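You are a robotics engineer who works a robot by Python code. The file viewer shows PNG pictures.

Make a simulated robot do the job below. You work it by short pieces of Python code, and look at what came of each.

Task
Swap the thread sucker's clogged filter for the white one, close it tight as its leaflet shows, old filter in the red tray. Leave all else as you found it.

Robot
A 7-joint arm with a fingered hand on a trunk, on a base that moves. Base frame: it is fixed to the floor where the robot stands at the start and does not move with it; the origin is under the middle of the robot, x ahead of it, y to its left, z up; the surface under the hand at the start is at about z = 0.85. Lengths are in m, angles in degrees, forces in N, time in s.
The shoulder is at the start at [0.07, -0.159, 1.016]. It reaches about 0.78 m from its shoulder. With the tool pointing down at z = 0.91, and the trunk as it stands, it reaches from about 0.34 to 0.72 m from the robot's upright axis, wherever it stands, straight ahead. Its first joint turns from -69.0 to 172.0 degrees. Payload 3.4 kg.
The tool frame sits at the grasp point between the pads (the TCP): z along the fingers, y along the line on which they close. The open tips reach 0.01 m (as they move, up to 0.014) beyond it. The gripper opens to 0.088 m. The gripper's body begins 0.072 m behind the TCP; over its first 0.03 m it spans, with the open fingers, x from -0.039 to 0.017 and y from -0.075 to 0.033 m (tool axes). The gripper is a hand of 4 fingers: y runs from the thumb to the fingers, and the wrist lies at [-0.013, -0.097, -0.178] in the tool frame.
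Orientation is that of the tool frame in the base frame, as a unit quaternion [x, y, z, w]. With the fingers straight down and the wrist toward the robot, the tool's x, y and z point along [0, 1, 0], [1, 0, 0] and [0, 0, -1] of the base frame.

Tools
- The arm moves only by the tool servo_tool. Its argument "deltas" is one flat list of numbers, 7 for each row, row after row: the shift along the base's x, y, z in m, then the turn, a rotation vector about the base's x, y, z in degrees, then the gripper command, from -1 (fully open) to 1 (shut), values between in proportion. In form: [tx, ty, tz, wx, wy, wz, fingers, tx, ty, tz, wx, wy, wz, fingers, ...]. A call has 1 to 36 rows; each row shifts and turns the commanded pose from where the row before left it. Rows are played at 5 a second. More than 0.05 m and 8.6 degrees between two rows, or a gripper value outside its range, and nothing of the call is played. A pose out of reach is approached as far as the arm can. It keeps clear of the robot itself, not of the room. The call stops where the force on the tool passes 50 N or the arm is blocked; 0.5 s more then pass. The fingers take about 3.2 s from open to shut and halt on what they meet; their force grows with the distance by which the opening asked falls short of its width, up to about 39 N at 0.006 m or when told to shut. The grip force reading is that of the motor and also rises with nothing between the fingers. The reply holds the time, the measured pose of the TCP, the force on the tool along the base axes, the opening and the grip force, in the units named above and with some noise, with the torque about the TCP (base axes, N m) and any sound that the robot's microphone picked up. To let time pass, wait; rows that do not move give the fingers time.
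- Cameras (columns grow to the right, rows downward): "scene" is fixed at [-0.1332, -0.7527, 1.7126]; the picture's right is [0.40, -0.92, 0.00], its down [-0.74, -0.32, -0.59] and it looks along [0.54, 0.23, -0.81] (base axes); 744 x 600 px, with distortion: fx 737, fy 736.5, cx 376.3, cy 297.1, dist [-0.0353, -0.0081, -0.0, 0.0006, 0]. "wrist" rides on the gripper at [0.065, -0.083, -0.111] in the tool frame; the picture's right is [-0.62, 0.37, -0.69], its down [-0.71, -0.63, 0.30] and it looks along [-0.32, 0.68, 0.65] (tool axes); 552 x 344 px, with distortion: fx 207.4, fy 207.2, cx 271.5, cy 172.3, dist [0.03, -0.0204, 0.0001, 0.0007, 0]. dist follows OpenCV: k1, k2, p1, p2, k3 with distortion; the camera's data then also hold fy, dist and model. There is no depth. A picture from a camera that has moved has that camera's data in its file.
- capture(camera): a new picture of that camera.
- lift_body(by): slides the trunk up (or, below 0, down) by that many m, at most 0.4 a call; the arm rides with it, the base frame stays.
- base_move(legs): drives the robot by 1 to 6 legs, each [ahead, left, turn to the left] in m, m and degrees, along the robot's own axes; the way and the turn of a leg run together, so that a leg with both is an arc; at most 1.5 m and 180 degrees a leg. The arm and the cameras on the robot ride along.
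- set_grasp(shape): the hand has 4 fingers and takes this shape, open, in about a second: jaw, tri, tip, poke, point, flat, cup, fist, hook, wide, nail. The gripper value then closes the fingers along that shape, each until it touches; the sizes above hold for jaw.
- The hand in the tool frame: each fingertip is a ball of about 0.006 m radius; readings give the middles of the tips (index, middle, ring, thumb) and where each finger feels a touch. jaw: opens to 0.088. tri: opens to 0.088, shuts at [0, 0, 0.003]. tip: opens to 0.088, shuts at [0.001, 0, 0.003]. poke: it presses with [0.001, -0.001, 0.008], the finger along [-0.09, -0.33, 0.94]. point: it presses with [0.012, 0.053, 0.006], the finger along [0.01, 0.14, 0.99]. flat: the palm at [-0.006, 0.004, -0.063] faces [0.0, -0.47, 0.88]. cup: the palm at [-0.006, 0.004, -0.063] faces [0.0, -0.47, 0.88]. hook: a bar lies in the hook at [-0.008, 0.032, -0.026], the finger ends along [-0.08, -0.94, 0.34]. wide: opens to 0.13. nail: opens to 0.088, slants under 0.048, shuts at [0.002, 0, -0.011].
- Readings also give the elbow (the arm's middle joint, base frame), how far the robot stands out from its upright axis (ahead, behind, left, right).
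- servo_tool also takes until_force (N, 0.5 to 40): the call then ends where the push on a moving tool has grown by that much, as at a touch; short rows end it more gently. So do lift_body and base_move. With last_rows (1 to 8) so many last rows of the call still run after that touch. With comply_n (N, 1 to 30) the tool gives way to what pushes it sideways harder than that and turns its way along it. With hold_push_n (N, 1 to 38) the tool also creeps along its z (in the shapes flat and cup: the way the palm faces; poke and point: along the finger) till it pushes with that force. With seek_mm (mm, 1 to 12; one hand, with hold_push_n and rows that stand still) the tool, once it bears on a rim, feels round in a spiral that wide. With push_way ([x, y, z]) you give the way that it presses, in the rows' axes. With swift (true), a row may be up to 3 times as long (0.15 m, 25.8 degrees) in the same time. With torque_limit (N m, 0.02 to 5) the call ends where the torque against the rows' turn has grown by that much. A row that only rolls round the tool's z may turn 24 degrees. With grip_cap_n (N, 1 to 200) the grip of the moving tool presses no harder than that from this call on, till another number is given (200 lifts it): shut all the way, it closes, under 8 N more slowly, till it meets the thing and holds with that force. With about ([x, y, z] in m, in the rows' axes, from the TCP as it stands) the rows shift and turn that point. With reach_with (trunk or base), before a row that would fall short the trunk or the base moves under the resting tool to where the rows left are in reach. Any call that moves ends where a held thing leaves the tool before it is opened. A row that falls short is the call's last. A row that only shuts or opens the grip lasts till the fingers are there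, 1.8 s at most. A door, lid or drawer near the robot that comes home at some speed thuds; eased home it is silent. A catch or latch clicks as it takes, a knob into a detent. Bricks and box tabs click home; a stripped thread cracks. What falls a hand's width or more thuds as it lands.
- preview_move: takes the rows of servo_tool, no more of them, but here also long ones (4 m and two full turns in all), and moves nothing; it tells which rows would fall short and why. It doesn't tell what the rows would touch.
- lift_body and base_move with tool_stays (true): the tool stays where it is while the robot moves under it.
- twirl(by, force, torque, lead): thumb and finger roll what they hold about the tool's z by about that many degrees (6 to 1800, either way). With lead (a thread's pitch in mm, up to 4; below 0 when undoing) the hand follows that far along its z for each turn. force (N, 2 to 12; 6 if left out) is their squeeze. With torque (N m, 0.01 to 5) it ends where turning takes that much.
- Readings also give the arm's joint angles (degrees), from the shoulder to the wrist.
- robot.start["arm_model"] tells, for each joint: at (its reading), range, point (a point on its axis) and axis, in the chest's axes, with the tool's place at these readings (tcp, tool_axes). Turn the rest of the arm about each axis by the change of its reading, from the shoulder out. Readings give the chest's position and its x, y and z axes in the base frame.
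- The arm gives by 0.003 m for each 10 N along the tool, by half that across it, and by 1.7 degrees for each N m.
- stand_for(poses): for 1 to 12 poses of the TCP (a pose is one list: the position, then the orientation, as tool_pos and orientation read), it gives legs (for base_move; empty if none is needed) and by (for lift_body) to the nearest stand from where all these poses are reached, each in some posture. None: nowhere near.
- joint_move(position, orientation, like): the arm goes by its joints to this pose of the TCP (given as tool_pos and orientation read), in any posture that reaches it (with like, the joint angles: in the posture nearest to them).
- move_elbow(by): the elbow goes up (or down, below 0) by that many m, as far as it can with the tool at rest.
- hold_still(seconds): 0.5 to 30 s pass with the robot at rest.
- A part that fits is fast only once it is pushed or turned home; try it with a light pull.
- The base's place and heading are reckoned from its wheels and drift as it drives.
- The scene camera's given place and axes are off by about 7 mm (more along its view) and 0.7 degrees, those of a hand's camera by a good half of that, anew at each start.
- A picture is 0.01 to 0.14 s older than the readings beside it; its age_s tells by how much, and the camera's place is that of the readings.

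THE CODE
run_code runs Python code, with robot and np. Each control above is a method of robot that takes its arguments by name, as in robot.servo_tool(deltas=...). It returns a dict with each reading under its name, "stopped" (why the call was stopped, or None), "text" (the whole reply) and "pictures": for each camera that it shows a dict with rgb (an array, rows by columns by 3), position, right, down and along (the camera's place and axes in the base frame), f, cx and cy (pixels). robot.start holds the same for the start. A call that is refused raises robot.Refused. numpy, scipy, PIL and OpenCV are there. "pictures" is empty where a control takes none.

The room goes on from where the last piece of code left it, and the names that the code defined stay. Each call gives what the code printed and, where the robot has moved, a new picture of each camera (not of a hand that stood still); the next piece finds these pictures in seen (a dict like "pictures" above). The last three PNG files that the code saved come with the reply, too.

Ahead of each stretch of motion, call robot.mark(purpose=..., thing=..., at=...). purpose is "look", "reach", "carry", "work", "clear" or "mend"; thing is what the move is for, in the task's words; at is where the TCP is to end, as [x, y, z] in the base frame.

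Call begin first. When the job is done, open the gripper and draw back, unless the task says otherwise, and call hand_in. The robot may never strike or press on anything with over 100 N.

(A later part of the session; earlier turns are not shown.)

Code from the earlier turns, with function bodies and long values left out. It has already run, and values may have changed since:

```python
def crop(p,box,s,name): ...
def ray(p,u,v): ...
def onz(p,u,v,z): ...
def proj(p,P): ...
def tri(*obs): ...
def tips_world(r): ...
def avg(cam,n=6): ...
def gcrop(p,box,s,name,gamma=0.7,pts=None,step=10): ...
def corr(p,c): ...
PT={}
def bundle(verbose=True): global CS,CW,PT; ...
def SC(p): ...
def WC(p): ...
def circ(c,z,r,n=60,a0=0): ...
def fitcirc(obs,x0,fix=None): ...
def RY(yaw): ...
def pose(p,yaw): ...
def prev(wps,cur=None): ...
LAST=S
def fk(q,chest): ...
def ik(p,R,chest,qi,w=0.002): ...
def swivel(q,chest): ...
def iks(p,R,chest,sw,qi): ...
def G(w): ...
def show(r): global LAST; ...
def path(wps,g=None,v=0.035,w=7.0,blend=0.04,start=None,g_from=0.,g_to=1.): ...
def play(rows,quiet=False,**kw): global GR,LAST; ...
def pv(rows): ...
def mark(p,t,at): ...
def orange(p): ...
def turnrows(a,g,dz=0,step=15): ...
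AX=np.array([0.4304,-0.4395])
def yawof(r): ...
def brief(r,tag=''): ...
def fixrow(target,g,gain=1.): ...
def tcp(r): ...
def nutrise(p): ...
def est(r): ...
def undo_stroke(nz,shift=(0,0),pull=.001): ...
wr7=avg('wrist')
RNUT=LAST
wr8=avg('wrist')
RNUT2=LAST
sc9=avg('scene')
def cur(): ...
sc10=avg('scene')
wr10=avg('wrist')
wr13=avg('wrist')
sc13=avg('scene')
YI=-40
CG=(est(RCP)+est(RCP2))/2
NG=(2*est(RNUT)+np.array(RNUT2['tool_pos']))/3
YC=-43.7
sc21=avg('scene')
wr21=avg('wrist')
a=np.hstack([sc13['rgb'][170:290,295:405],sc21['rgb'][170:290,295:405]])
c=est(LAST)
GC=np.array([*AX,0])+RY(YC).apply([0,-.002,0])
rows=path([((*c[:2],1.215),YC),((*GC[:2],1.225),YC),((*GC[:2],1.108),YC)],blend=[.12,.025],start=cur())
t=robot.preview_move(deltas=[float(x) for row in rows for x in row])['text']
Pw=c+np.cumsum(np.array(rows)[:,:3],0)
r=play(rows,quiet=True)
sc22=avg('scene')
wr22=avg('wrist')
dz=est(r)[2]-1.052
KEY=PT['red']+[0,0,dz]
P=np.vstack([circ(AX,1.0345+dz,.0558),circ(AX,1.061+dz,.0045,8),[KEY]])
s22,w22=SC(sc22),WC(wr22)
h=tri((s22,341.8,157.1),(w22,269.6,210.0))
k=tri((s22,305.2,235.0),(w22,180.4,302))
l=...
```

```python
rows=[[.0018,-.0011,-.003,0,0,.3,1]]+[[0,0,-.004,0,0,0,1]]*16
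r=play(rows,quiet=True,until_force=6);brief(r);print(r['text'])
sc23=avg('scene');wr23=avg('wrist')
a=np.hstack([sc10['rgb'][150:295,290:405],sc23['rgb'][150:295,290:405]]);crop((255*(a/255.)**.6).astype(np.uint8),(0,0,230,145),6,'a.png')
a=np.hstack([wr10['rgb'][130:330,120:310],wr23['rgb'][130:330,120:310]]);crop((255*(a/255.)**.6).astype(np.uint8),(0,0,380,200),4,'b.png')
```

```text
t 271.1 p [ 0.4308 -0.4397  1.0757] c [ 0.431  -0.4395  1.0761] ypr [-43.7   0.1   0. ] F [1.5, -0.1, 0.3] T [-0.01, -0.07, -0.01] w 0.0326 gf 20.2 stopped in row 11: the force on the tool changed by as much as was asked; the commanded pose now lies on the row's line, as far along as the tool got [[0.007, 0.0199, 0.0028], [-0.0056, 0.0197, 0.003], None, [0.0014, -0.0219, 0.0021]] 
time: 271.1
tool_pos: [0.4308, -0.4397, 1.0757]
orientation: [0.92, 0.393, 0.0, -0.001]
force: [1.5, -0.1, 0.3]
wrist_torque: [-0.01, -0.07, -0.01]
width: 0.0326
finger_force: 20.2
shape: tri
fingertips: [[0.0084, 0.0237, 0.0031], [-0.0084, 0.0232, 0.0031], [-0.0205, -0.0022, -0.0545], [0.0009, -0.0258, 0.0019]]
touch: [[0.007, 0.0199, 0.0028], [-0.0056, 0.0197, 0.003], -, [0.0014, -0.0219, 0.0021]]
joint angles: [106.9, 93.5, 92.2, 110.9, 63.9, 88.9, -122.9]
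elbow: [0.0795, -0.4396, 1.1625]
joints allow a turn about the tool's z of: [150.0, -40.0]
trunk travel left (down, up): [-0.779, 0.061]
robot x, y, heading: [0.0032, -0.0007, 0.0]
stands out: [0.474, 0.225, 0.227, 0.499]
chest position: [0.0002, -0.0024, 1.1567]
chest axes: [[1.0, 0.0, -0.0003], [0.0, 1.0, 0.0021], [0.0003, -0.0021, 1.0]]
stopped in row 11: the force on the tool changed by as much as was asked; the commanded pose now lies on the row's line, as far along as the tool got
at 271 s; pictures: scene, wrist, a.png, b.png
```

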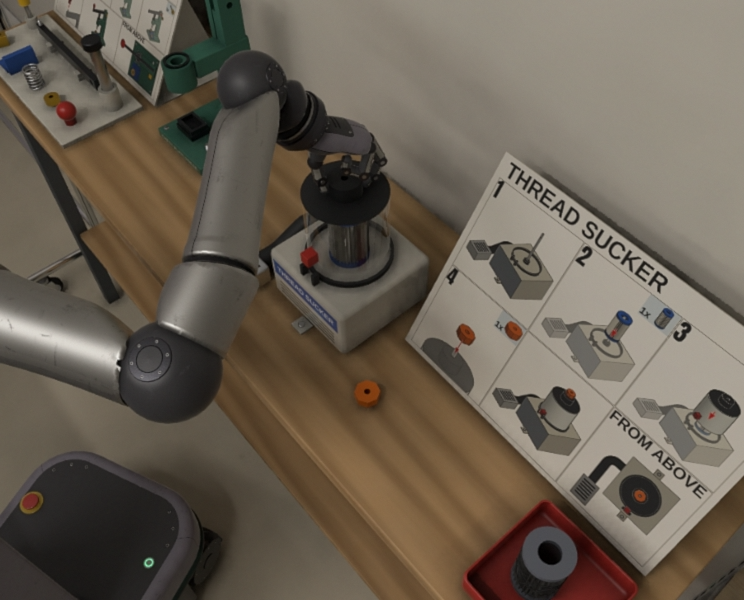

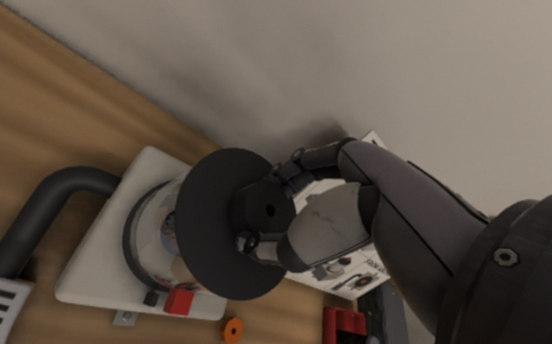

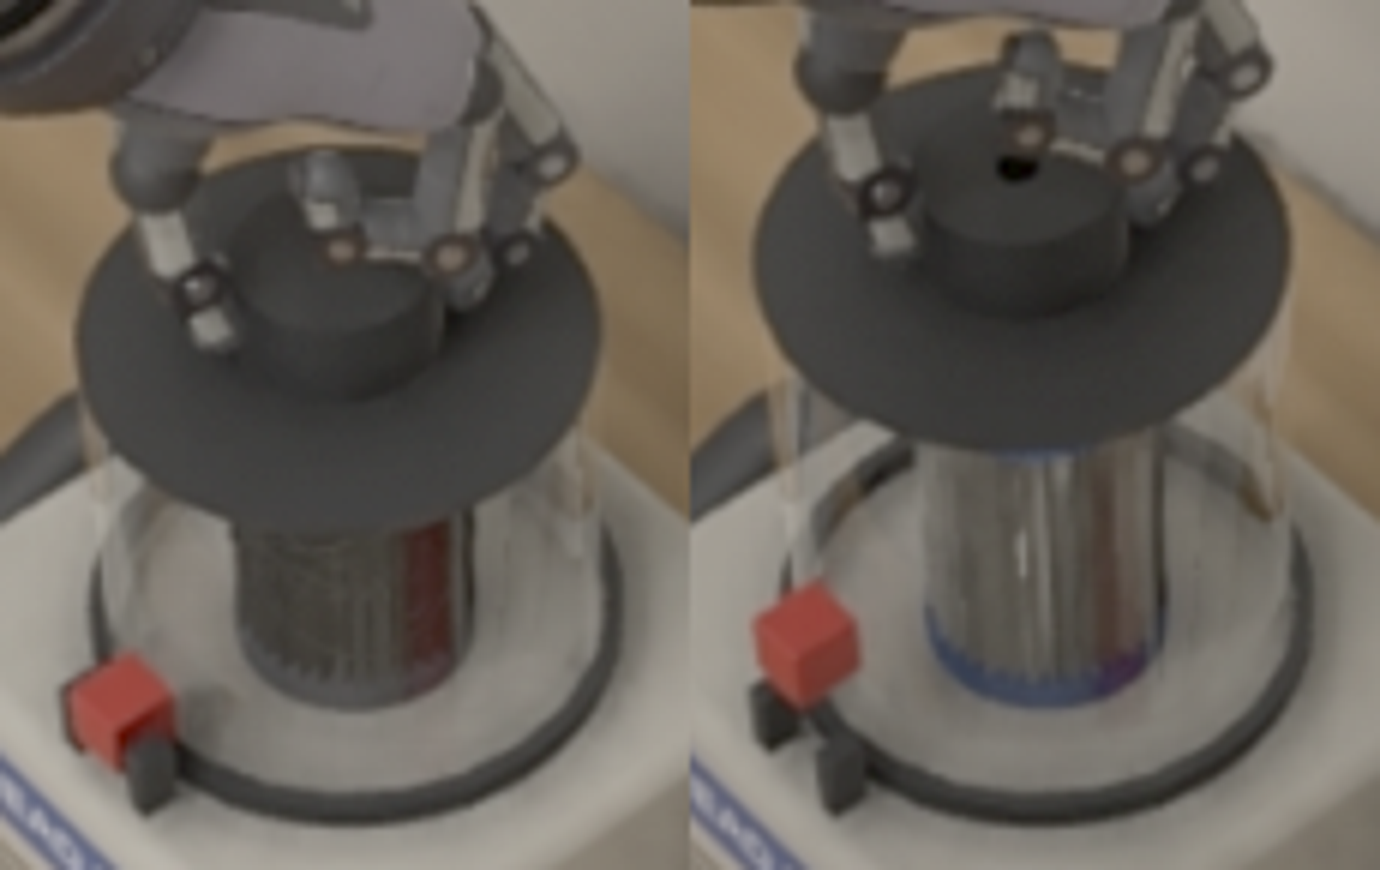

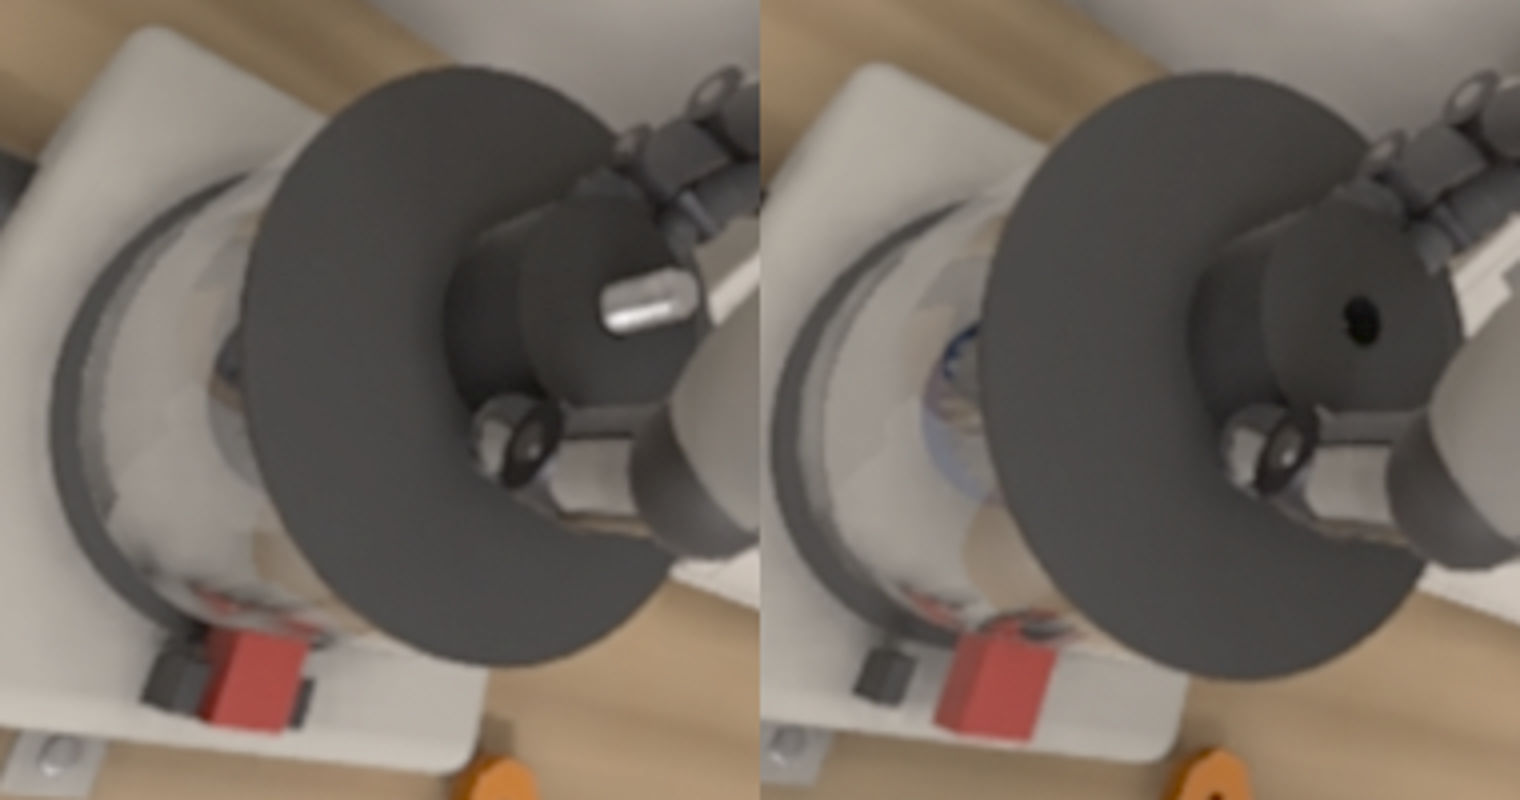

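```python
dz=.0245
P=np.vstack([circ(AX,1.0345+dz,.0558),circ(AX,1.0588+dz,.0045,8),[PT['red']+[0,0,dz],PT['screw'],PT['t1'],PT['t2']]])
gcrop(sc23,(285,140,405,290),8,'a.png',gamma=.6,pts=proj(SC(sc23),P))
gcrop(wr23,(105,135,310,330),6,'b.png',gamma=.6,pts=proj(WC(wr23),P))
def darkc(p,u,v,r):
    a=p['rgb'].astype(float).mean(2)[v-r:v+r+1,u-r:u+r+1];w=np.clip((np.median(a)+a.min())/2-a,0,None)
    yy,xx=np.mgrid[v-r:v+r+1,u-r:u+r+1];return (xx*w).sum()/w.sum(),(yy*w).sum()/w.sum()
a=darkc(sc23,344,178,5);b=darkc(wr23,270,210,9);print(a,b,tri((SC(sc23),*a),(WC(wr23),*b)))
```

```text
(np.float64(343.91015625), np.float64(177.642578125)) (np.float64(270.02524038461536), np.float64(210.21213942307693)) (array([ 0.4293, -0.4387,  1.0823]), [0.0002, 0.0002])
at 271 s; pictures: a.png, b.png
```

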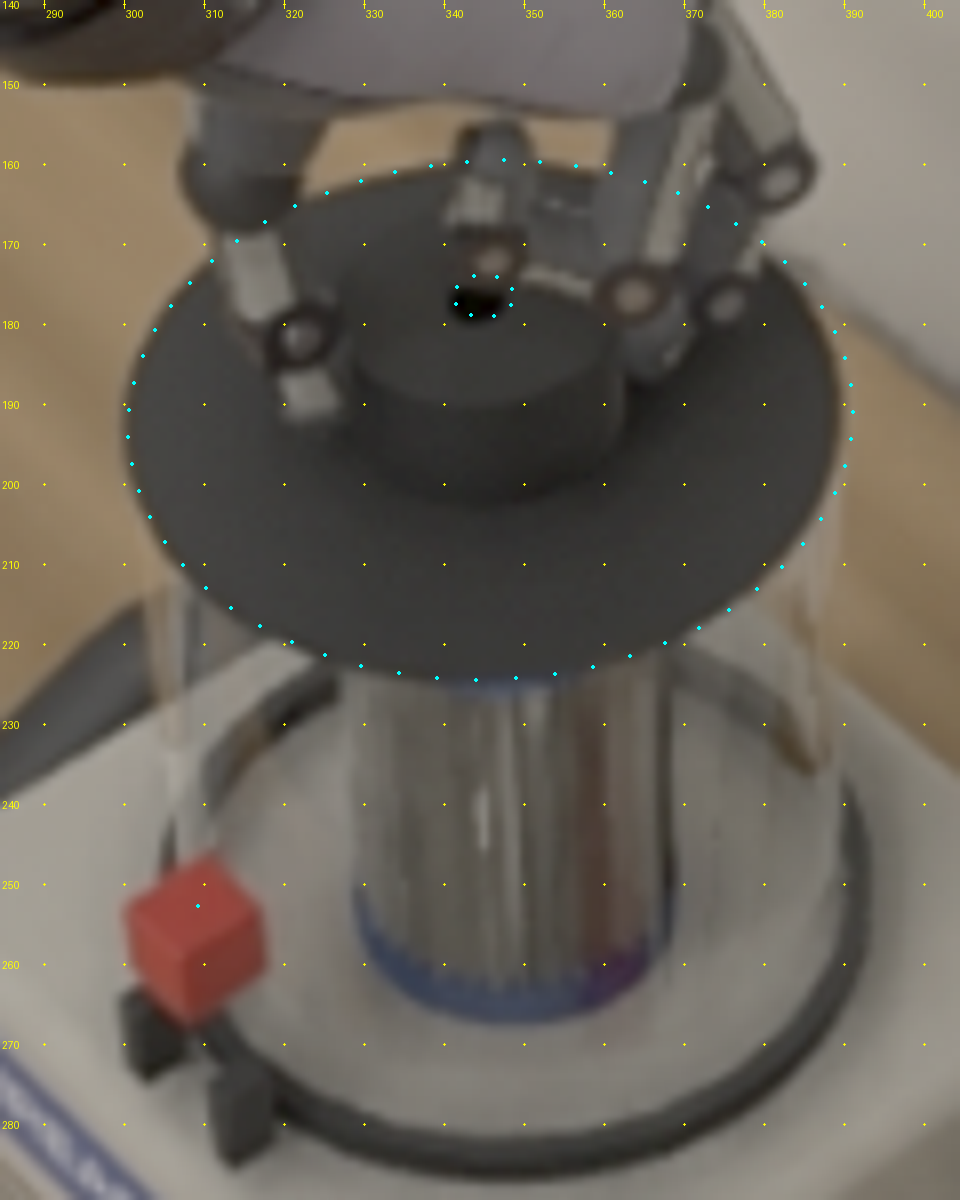

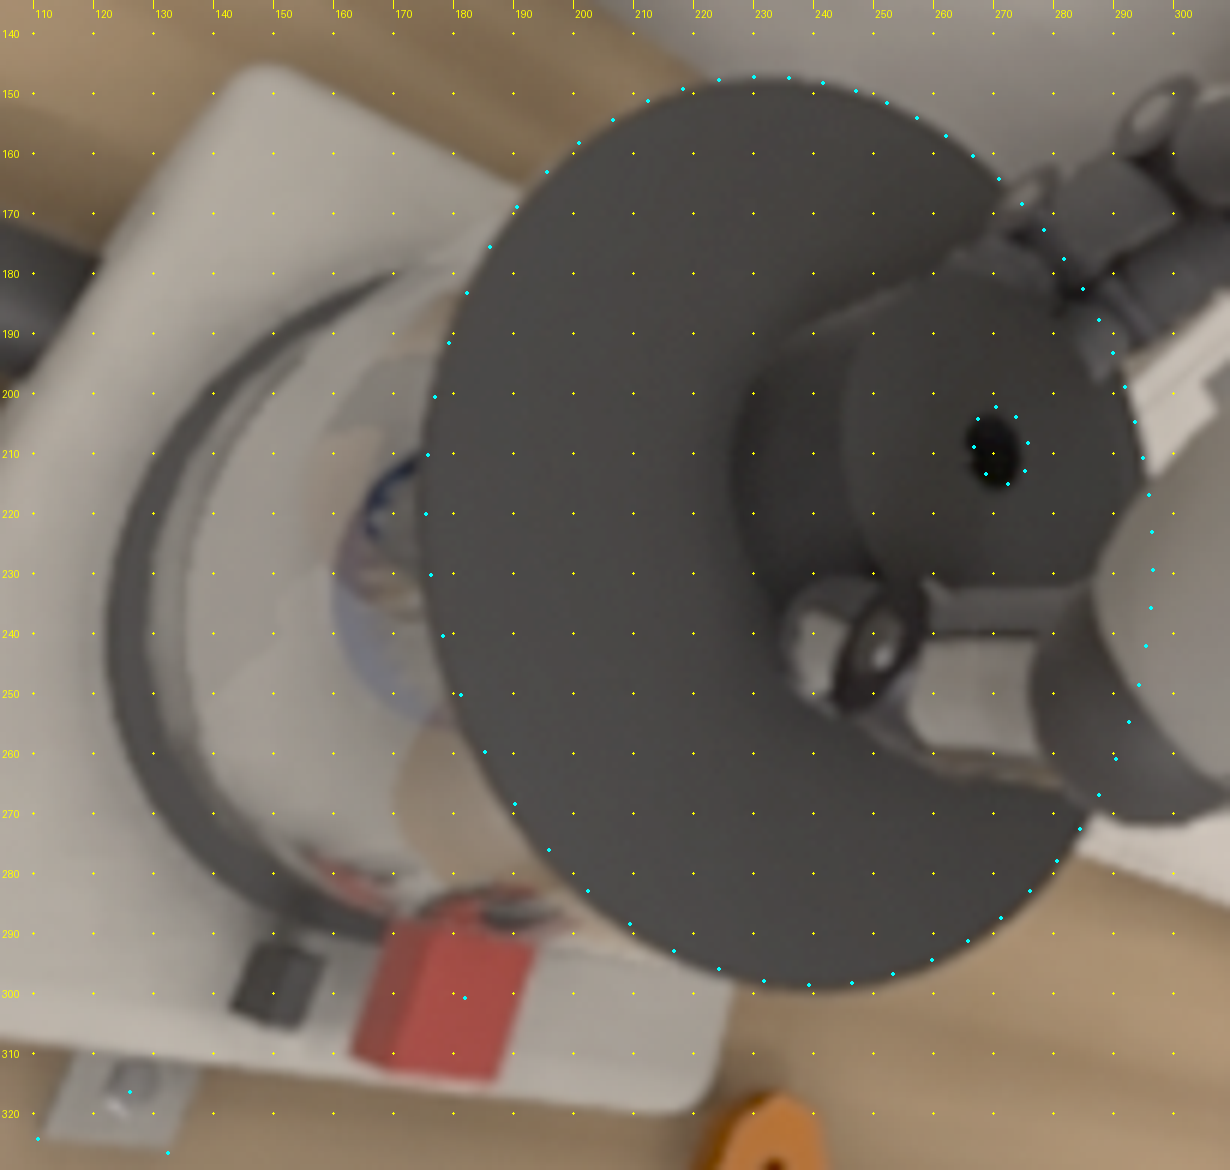

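```python
rows=[[.0009,-.0005,-.0005,0,0,0,1]]+[[0,0,-.003,0,0,0,1]]*10
r=play(rows,quiet=True,until_force=9);brief(r);print(r['text'])
sc24=avg('scene');wr24=avg('wrist')
a=np.hstack([sc10['rgb'][150:295,290:405],sc24['rgb'][150:295,290:405]]);crop((255*(a/255.)**.6).astype(np.uint8),(0,0,230,145),6,'a.png')
a=np.hstack([wr10['rgb'][130:330,120:310],wr24['rgb'][130:330,120:310]]);crop((255*(a/255.)**.6).astype(np.uint8),(0,0,380,200),4,'b.png')
```

```text
t 272.7 p [ 0.4318 -0.4415  1.0728] c [ 0.4311 -0.441   1.0747] ypr [-43.7   0.1   0. ] F [0.0, -1.1, -2.0] T [-0.05, 0.01, -0.03] w 0.0329 gf 19.7 stopped in row 6: the force on the tool changed by as much as was asked; the commanded pose now lies on the row's line, as far along as the tool got [[0.0073, 0.019, 0.0037], [-0.0062, 0.0189, 0.0033], None, [0.0013, -0.0227, 0.0026]] 
time: 272.7
tool_pos: [0.4318, -0.4415, 1.0728]
orientation: [0.92, 0.393, 0.0, -0.001]
force: [0.0, -1.1, -2.0]
wrist_torque: [-0.05, 0.01, -0.03]
width: 0.0329
finger_force: 19.7
shape: tri
fingertips: [[0.0079, 0.0231, 0.0029], [-0.0082, 0.022, 0.0027], [-0.0205, -0.0022, -0.0545], [0.0009, -0.0258, 0.0019]]
touch: [[0.0073, 0.019, 0.0037], [-0.0062, 0.0189, 0.0033], -, [0.0013, -0.0227, 0.0026]]
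joint angles: [107.0, 93.3, 91.8, 110.6, 63.9, 88.6, -122.9]
elbow: [0.0814, -0.439, 1.1636]
joints allow a turn about the tool's z of: [150.0, -40.0]
trunk travel left (down, up): [-0.779, 0.061]
robot x, y, heading: [0.0032, -0.0007, 0.0]
stands out: [0.475, 0.225, 0.226, 0.499]
chest position: [-0.0, -0.0023, 1.1566]
chest axes: [[1.0, 0.0001, -0.0001], [-0.0001, 1.0, 0.002], [0.0001, -0.002, 1.0]]
stopped in row 6: the force on the tool changed by as much as was asked; the commanded pose now lies on the row's line, as far along as the tool got
at 273 s; pictures: scene, wrist, a.png, b.png
```

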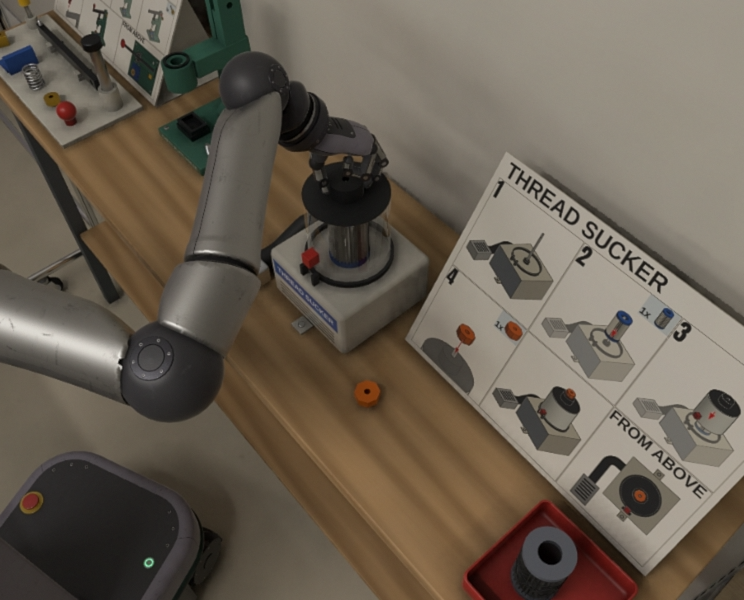

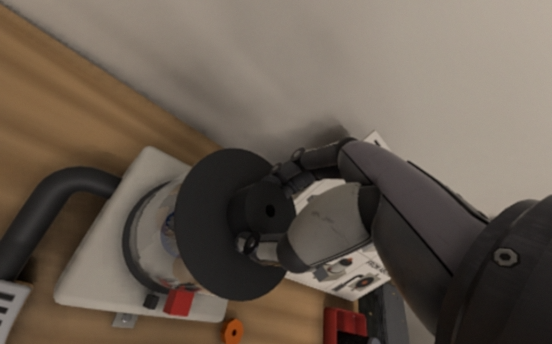

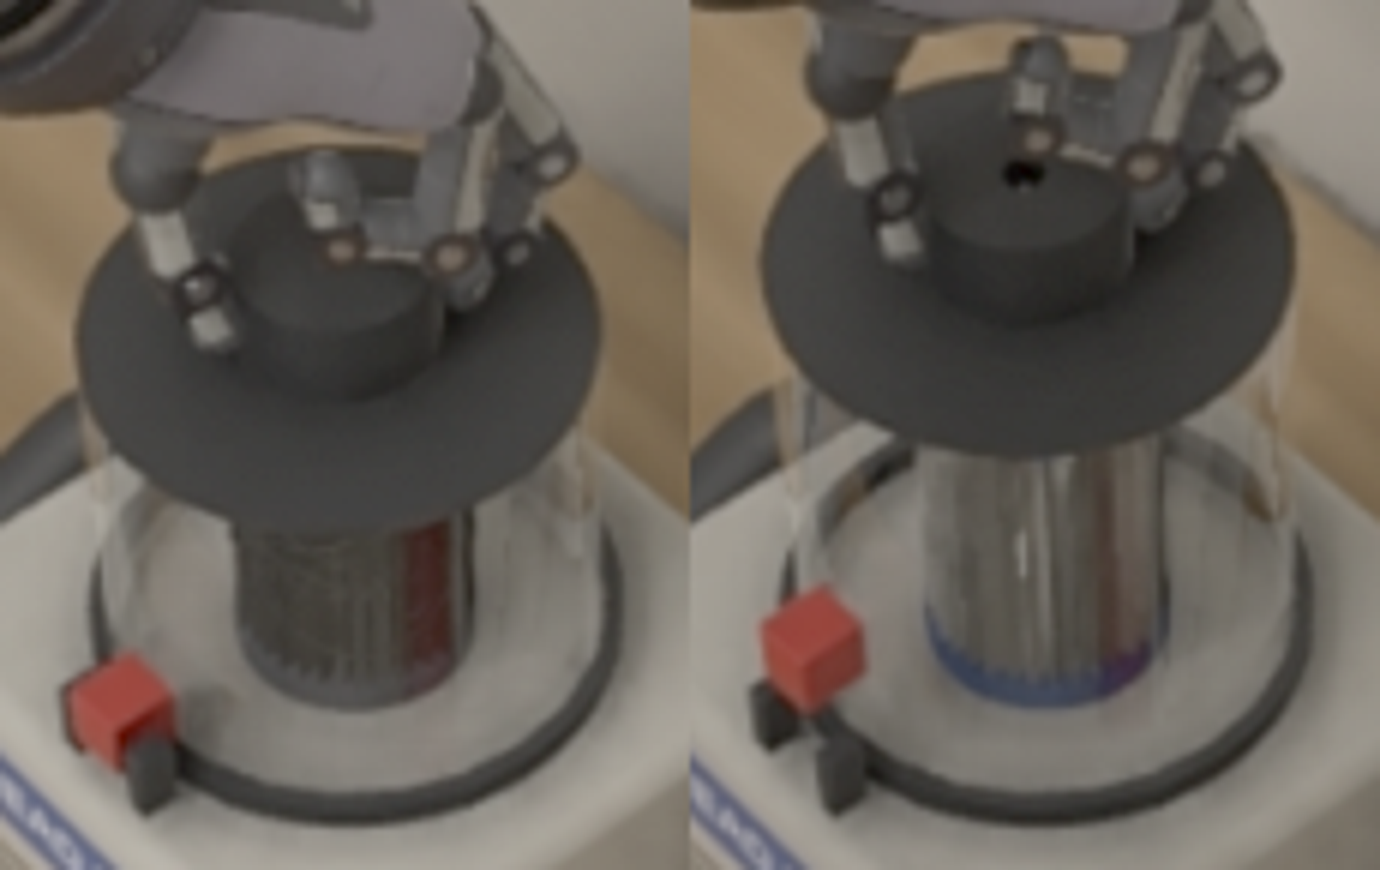

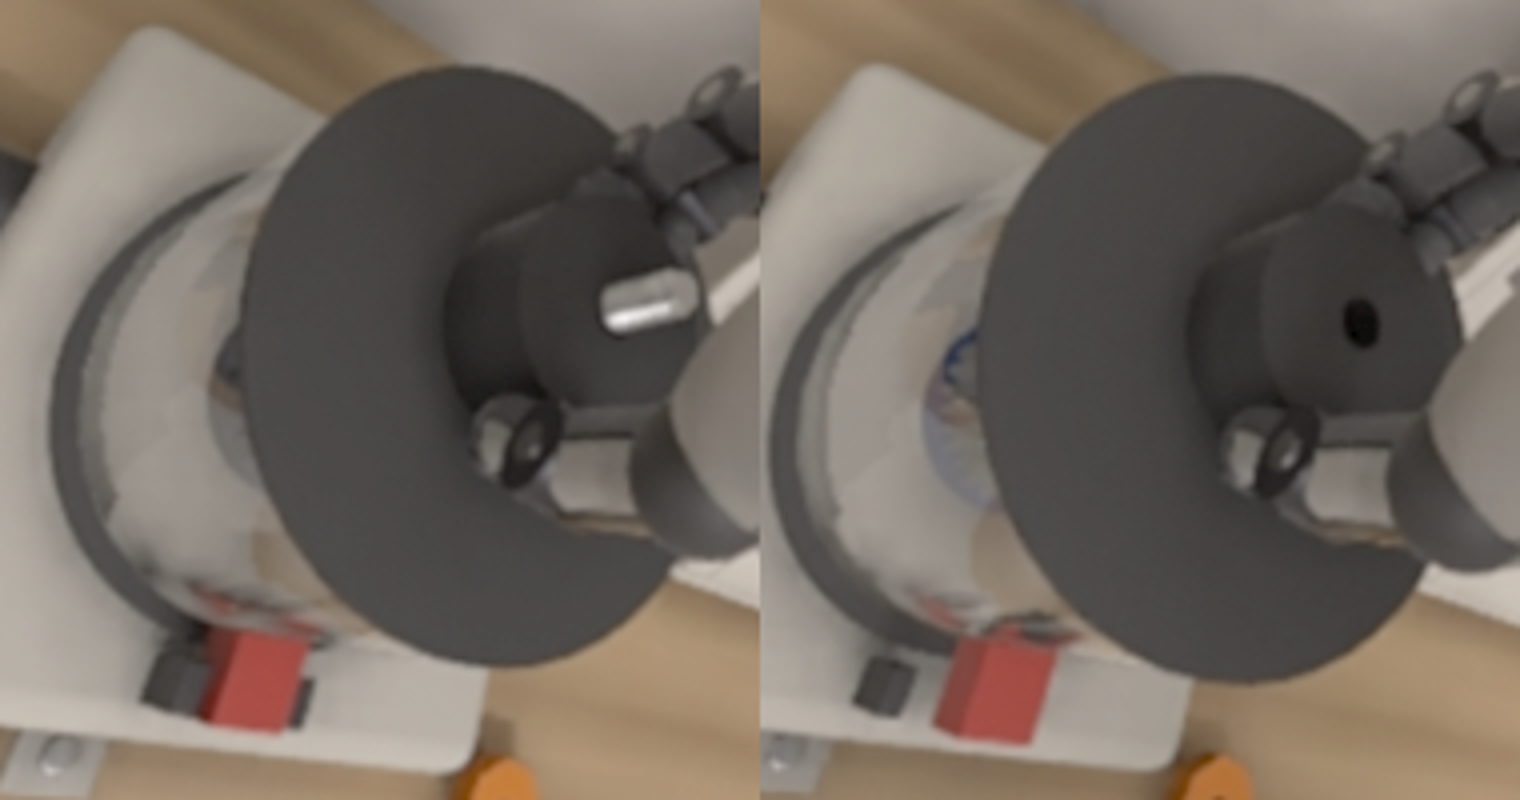

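```python
a=darkc(sc24,345,178,5);b=darkc(wr24,270,210,9);print(a,b,tri((SC(sc24),*a),(WC(wr24),*b)))
mark('work','cover of the thread sucker',(*AX,1.051))
r=play([[0]*6+[1]]*10,quiet=True,hold_push_n=10,seek_mm=2);brief(r);print(r['text'])
sc24=avg('scene');wr24=avg('wrist')
a=np.hstack([sc10['rgb'][150:295,290:405],sc24['rgb'][150:295,290:405]]);crop((255*(a/255.)**.6).astype(np.uint8),(0,0,230,145),6,'a.png')
a=np.hstack([wr10['rgb'][130:330,120:310],wr24['rgb'][130:330,120:310]]);crop((255*(a/255.)**.6).astype(np.uint8),(0,0,380,200),4,'b.png')
```

```text
(np.float64(345.04731182795695), np.float64(178.33333333333334)) (np.float64(269.7008652657602), np.float64(210.65451174289242)) (array([ 0.4294, -0.4399,  1.0812]), [0.0001, 0.0001])
 t 291.0 p [ 0.4316 -0.4408  1.0501] c [ 0.431  -0.4404  1.0513] ypr [-43.9  -0.    0.1] F [-0.86, -2.02, 3.04] T [-0.02, 0.02, -0.05] w 0.0322 gf 20.0  [[0.0071, 0.0198, 0.0031], [-0.0056, 0.0208, 0.0033], None, [0.0017, -0.022, 0.0025]] 
time: 291.0
tool_pos: [0.4316, -0.4408, 1.0501]
orientation: [0.92, 0.391, 0.001, 0.0]
force: [-2.7, -3.4, 4.8]
mean force: [-0.86, -2.02, 3.04]
wrist_torque: [-0.02, 0.02, -0.05]
width: 0.0322
finger_force: 20.0
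shape: tri
fingertips: [[0.0079, 0.0231, 0.0029], [-0.0082, 0.022, 0.0027], [-0.0205, -0.0022, -0.0545], [0.0009, -0.0258, 0.0019]]
touch: [[0.0071, 0.0198, 0.0031], [-0.0056, 0.0208, 0.0033], -, [0.0017, -0.022, 0.0025]]
joint angles: [107.0, 94.5, 87.4, 112.1, 61.9, 85.1, -120.6]
elbow: [0.0801, -0.4407, 1.1551]
joints allow a turn about the tool's z of: [170.0, -40.0]
the tool went since the first touch: [-0.0002, 0.0001, 0.0001]
trunk travel left (down, up): [-0.779, 0.061]
robot x, y, heading: [0.0032, -0.0007, 0.0]
stands out: [0.475, 0.225, 0.227, 0.5]
chest position: [-0.0018, -0.0038, 1.156]
chest axes: [[1.0, -0.0001, 0.0008], [0.0001, 1.0, 0.0024], [-0.0008, -0.0024, 1.0]]
at 291 s; pictures: scene, wrist, a.png, b.png
```

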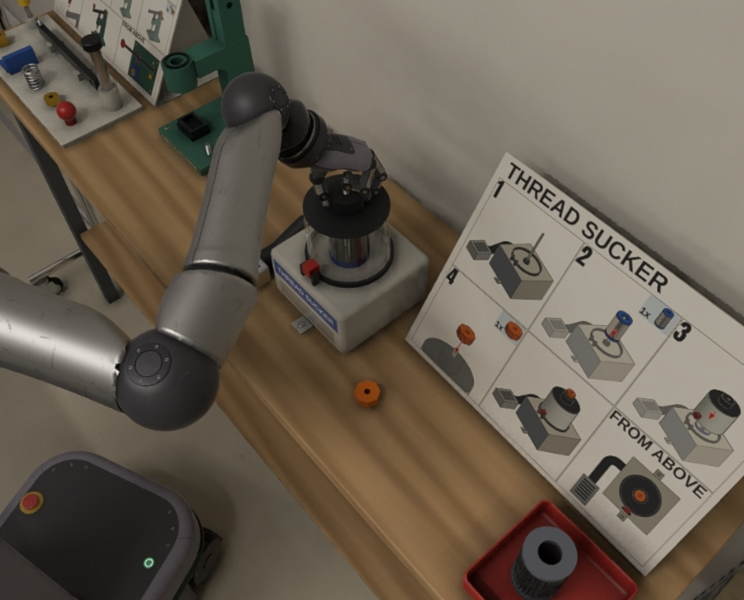

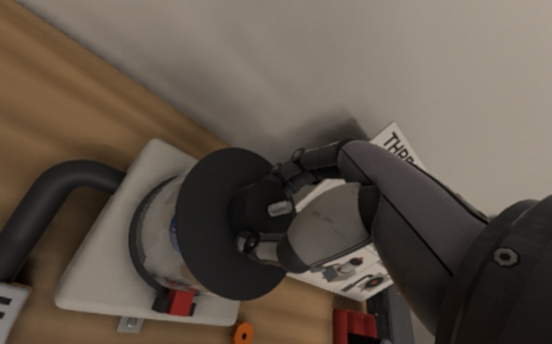

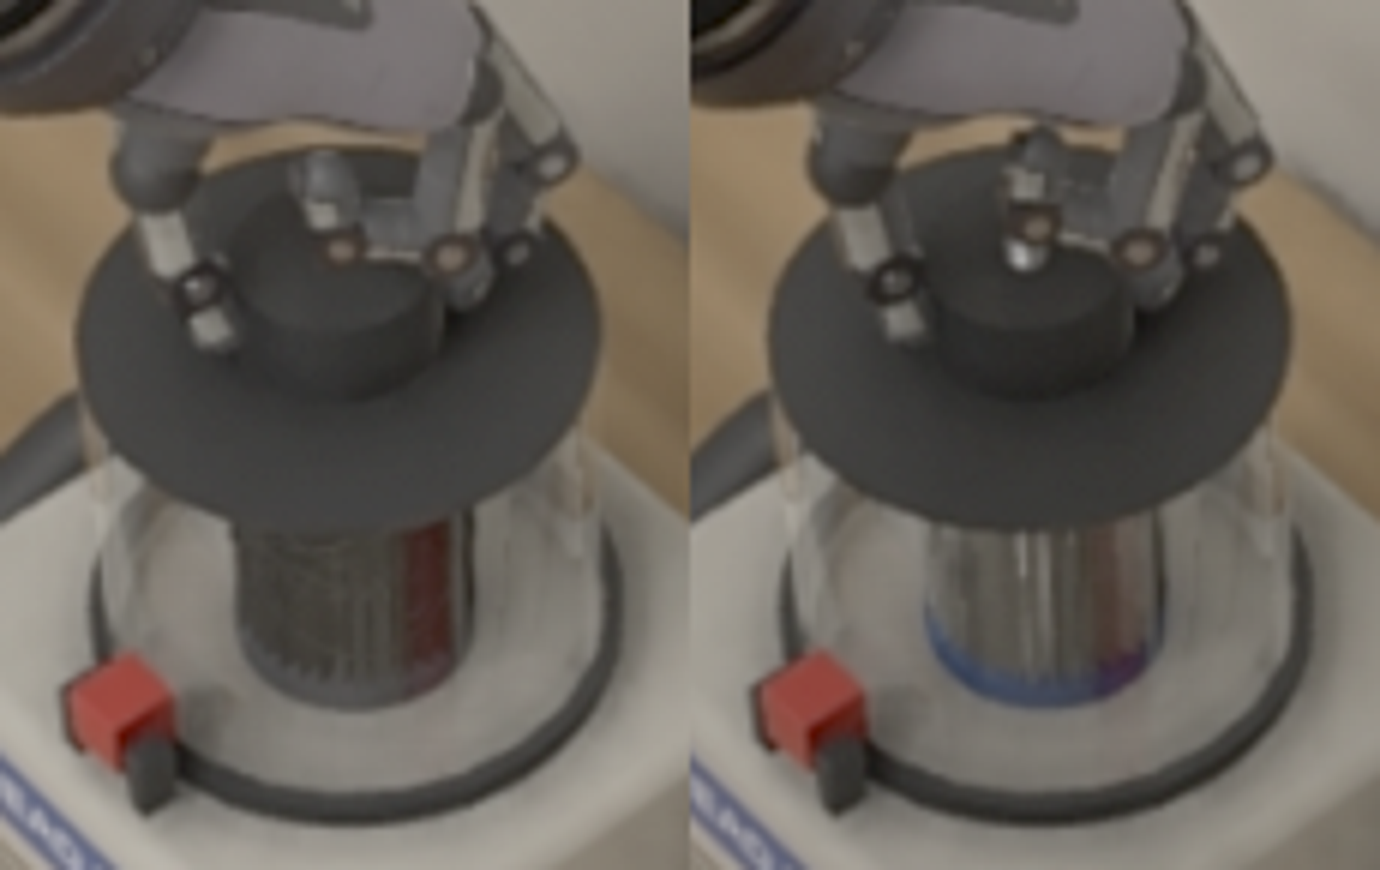

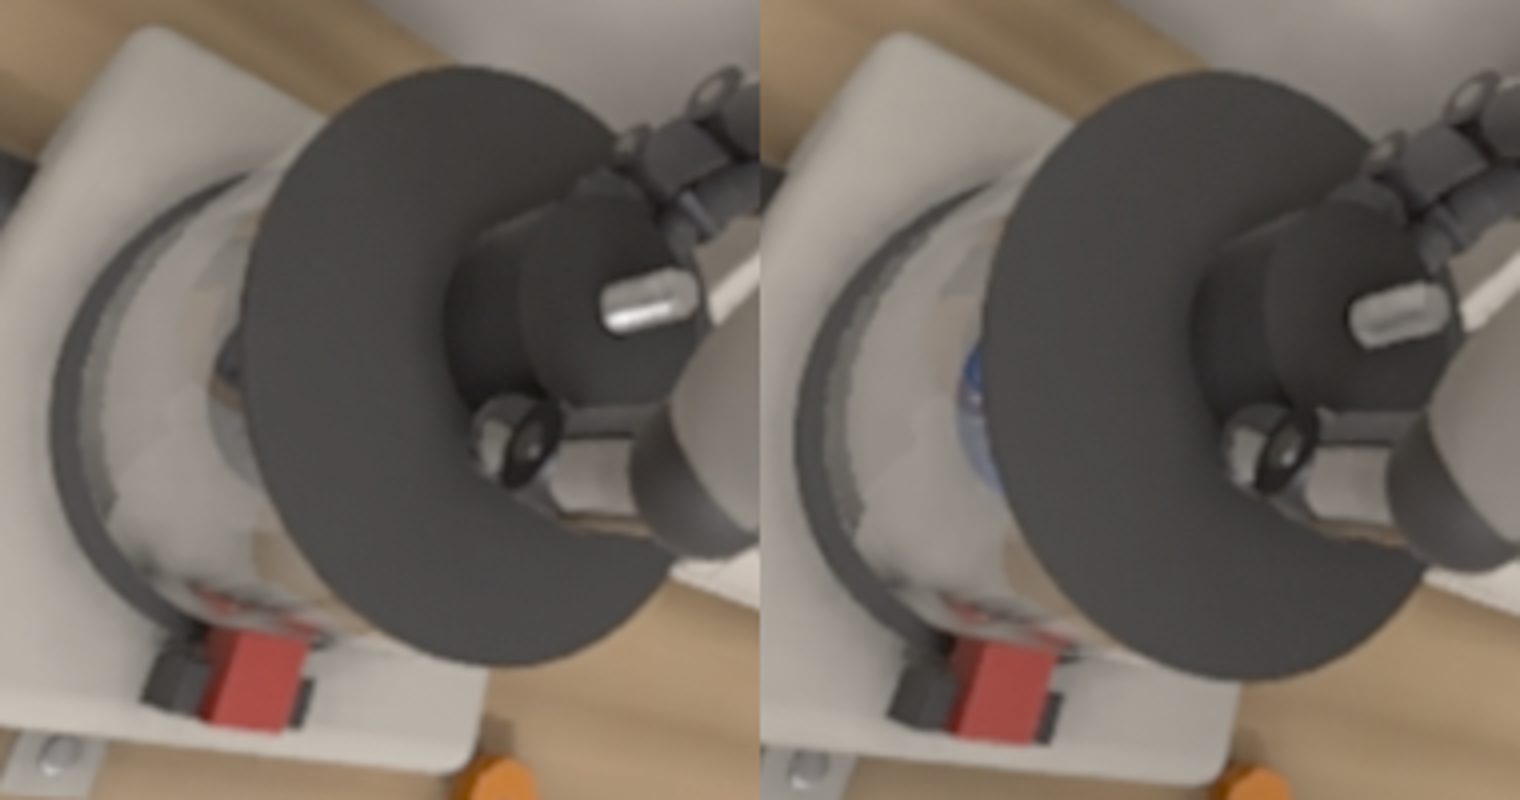

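```python
a=darkc(sc24,367,392,5);b=darkc(wr21,83,176,9);b2=darkc(wr13,79,178,9);print(a,b,b2)
print(tri((SC(sc24),*a),(WC(wr21),*b),(WC(wr13),*b2)),NG)
NT=tri((SC(sc24),*a),(WC(wr21),*b),(WC(wr13),*b2))[0]
P=np.vstack([circ(NT,NT[2],.017,8,-21),[NT]])
gcrop(wr21,(40,140,130,215),10,'a.png',gamma=.7,pts=proj(WC(wr21),P))
gcrop(wr8,(215,165,305,260),10,'b.png',gamma=.7,pts=proj(WC(wr8),P))
gcrop(sc24,(345,372,390,415),16,'c.png',gamma=.7,pts=proj(SC(sc24),P))
c=est(LAST)
for y in (-38,-45):
  prev([((*c[:2],1.11),-44),((*NT[:2],1.08),y),((*NT[:2],.864),y),((*NT[:2],1.08),y),((*AX,1.11),0),((*AX,1.08),0),((*AX,1.08),-90),((*AX,1.08),-180),((*AX,1.08),-90),((*AX,1.08),0)])
```

```text
(np.float64(366.5749802683505), np.float64(391.0292028413576)) (np.float64(82.73873596801477), np.float64(176.0098416115639)) (np.float64(78.76663162637033), np.float64(179.5975371677429))
(array([ 0.2772, -0.5347,  0.8755]), [0.0014, 0.0007, 0.0021]) [ 0.282  -0.5373  0.8651]
would fall short: row 5, 6, 10 (row 5: joint 7 at its end (1 is at the shoulder); short by 0.021 m and 5.0 degrees; another posture of the arm reaches the last pose; with reach_with the robot looks for a place from which the rows are in reach)
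fingertips at the last pose, as now bent (base frame): [[0.456, -0.429, 1.074], [0.455, -0.444, 1.074], [0.43, -0.457, 1.132], [0.407, -0.436, 1.075]]
would fall short: row 5, 6, 10 (row 5: joint 7 at its end (1 is at the shoulder); short by 0.018 m and 4.0 degrees; another posture of the arm reaches the last pose; with reach_with the robot looks for a place from which the rows are in reach)
fingertips at the last pose, as now bent (base frame): [[0.456, -0.429, 1.074], [0.455, -0.444, 1.074], [0.43, -0.457, 1.132], [0.407, -0.436, 1.075]]
at 291 s; pictures: scene, wrist, a.png, b.png, c.png
```

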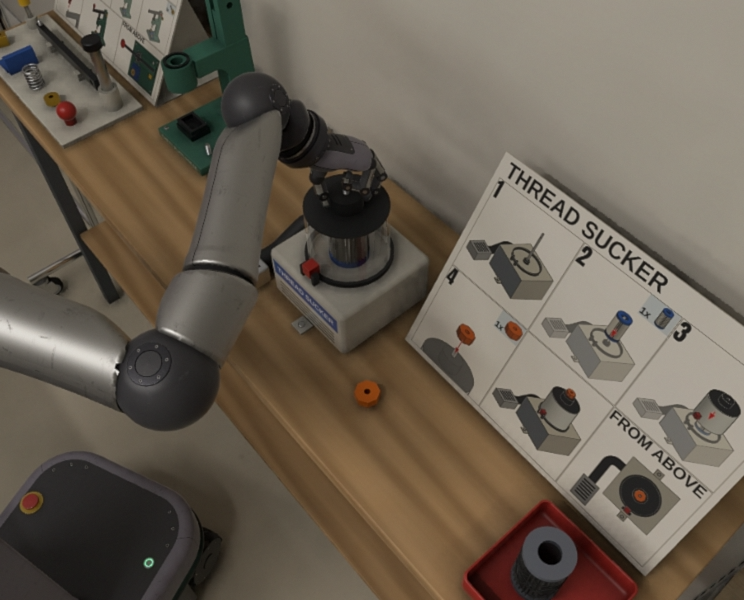

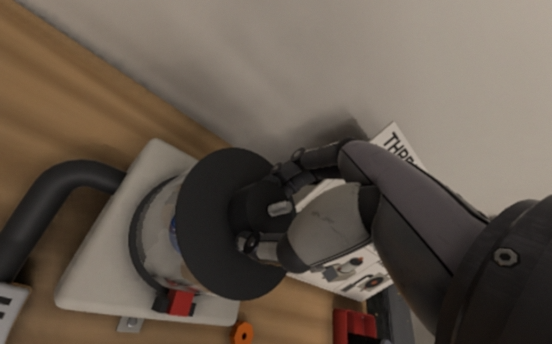

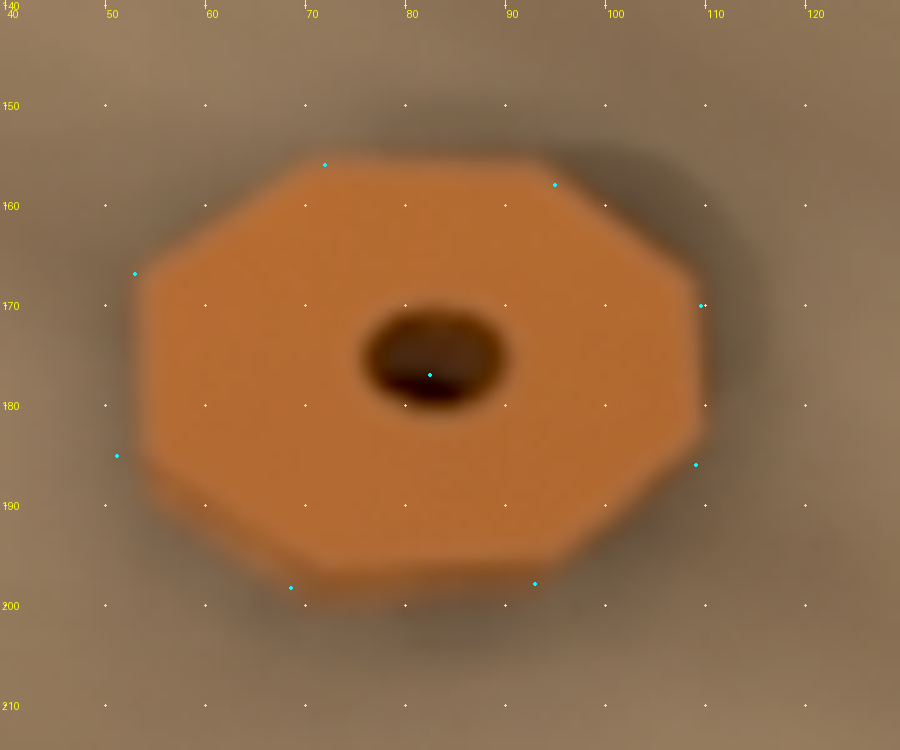

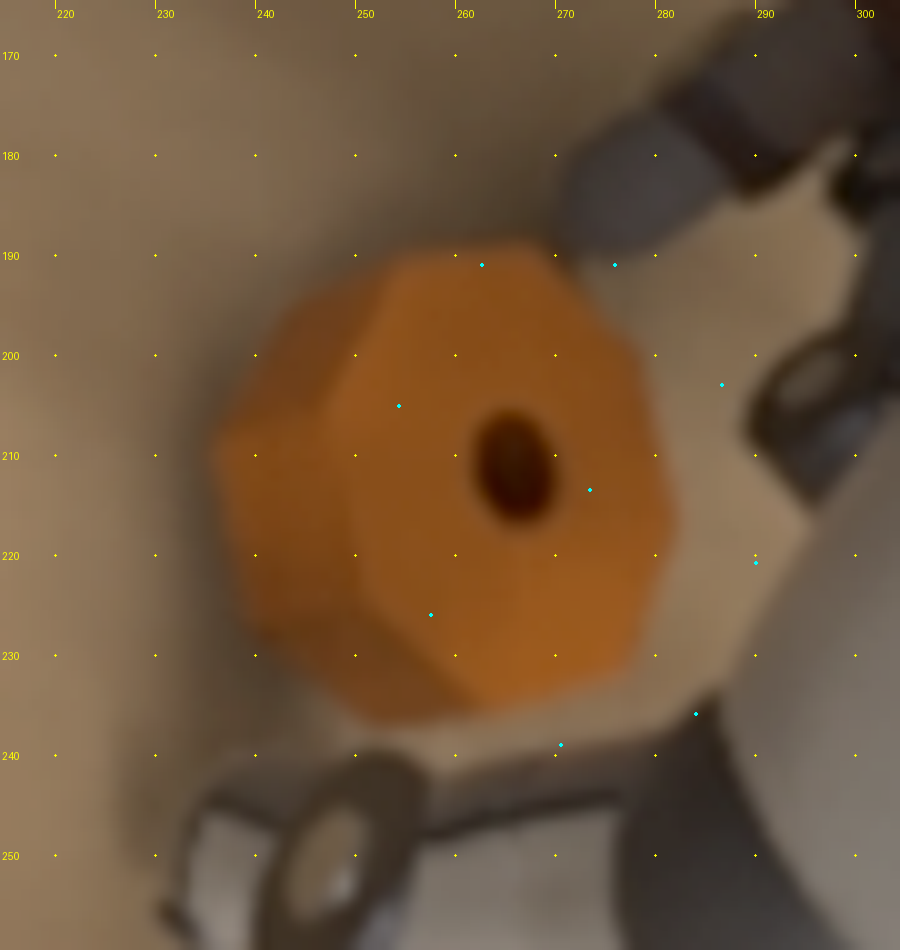

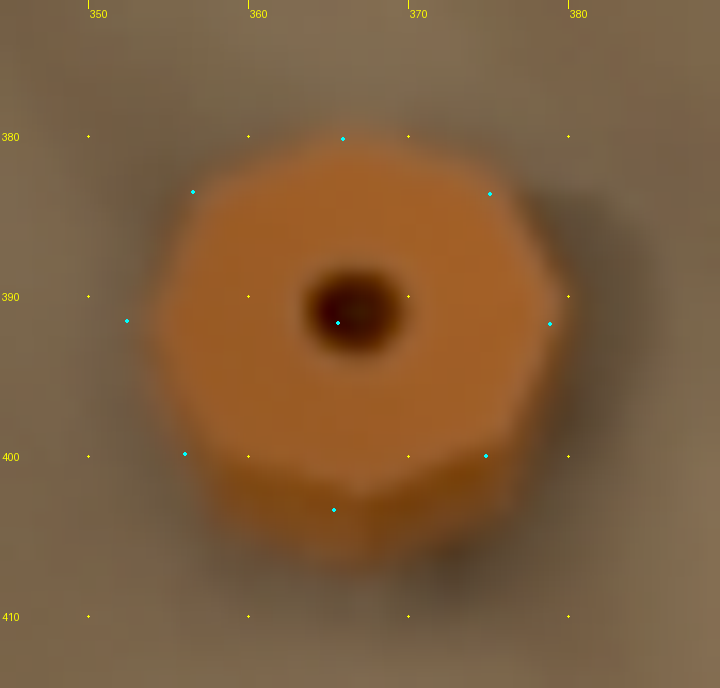

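```python
NT,e=tri((SC(sc24),*a),(WC(wr21),83,175.3),(WC(wr8),266,211.2),(WC(wr7),*darkc(wr7,266,211,9)));print(NT,e)
assert np.linalg.norm(NT[:2]-NG[:2])<.004
YN=-41
mark('clear','cover of the thread sucker',(*c[:2],1.10))
r=play([[0]*6+[G(.066)]],quiet=True);brief(r)
mark('reach','orange nut of the thread sucker',(*NT[:2],.864))
rows=path([((*c[:2],1.125),-44),((*NT[:2],1.085),YN),((*NT[:2],.895),YN)],blend=[.03,.08],start=cur())
t=robot.preview_move(deltas=[float(x) for row in rows for x in row])['text'];print(t);assert t.startswith('every')
r=play(rows,quiet=True);brief(r)
r=show(robot.set_grasp(shape='tip'));GR=-1.;tcp(r)
wr25=avg('wrist');sc25=avg('scene')
gcrop(wr25,(190,160,310,280),8,'a.png',gamma=.7,pts=proj(WC(wr25),np.vstack([circ(NT,NT[2],.017,8,-18),[NT]])))
a_=np.hstack([sc9['rgb'][165:295,290:405],sc25['rgb'][165:295,290:405]]);crop((255*(a_/255.)**.6).astype(np.uint8),(0,0,230,130),6,'b.png')
```

```text
[ 0.2802 -0.5343  0.8696] [0.0012, 0.0009, 0.0005, 0.001]
 t 293.2 p [ 0.4319 -0.4406  1.0501] c [ 0.4315 -0.44    1.0513] ypr [-43.9   0.    0.3] F [-0.52, -0.32, -0.19] T [0.01, -0.01, -0.02] w 0.0652 gf 0.1   
every row is in reach
fingertips at the last pose, as now bent (base frame): [[0.317, -0.552, 0.888], [0.307, -0.563, 0.888], [0.264, -0.544, 0.939], [0.252, -0.506, 0.889]]
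 t 297.2 p [ 0.2807 -0.5322  0.8905] c [ 0.2802 -0.5315  0.8909] ypr [-40.7   0.2  -0.2] F [-0.4, 0.0, 0.8] T [-0.01, 0.02, -0.03] w 0.065 gf 0.1   
time: 298.1
tool_pos: [0.2808, -0.5321, 0.8905]
orientation: [0.909, 0.417, -0.002, -0.001]
force: [-0.8, 0.2, 0.6]
wrist_torque: [-0.01, -0.03, 0.0]
width: 0.083
finger_force: 0.2
shape: tip
fingertips: [[0.0003, 0.0491, 0.002], [-0.0069, -0.0032, -0.0381], [-0.0207, -0.0058, -0.0469], [-0.0004, -0.0495, 0.0001]]
joint angles: [112.9, 131.5, 64.6, 115.3, 53.4, 57.7, -146.2]
elbow: [-0.0766, -0.3839, 1.0759]
trunk travel left (down, up): [-0.779, 0.061]
robot x, y, heading: [0.0032, -0.0007, 0.0]
stands out: [0.328, 0.225, 0.227, 0.58]
chest position: [-0.0012, -0.002, 1.1568]
chest axes: [[1.0, 0.0, 0.0006], [0.0, 1.0, 0.0019], [-0.0006, -0.0019, 1.0]]
yaw,pitch,roll [-40.71   0.2   -0.16]
at 298 s; pictures: scene, wrist, a.png, b.png
```

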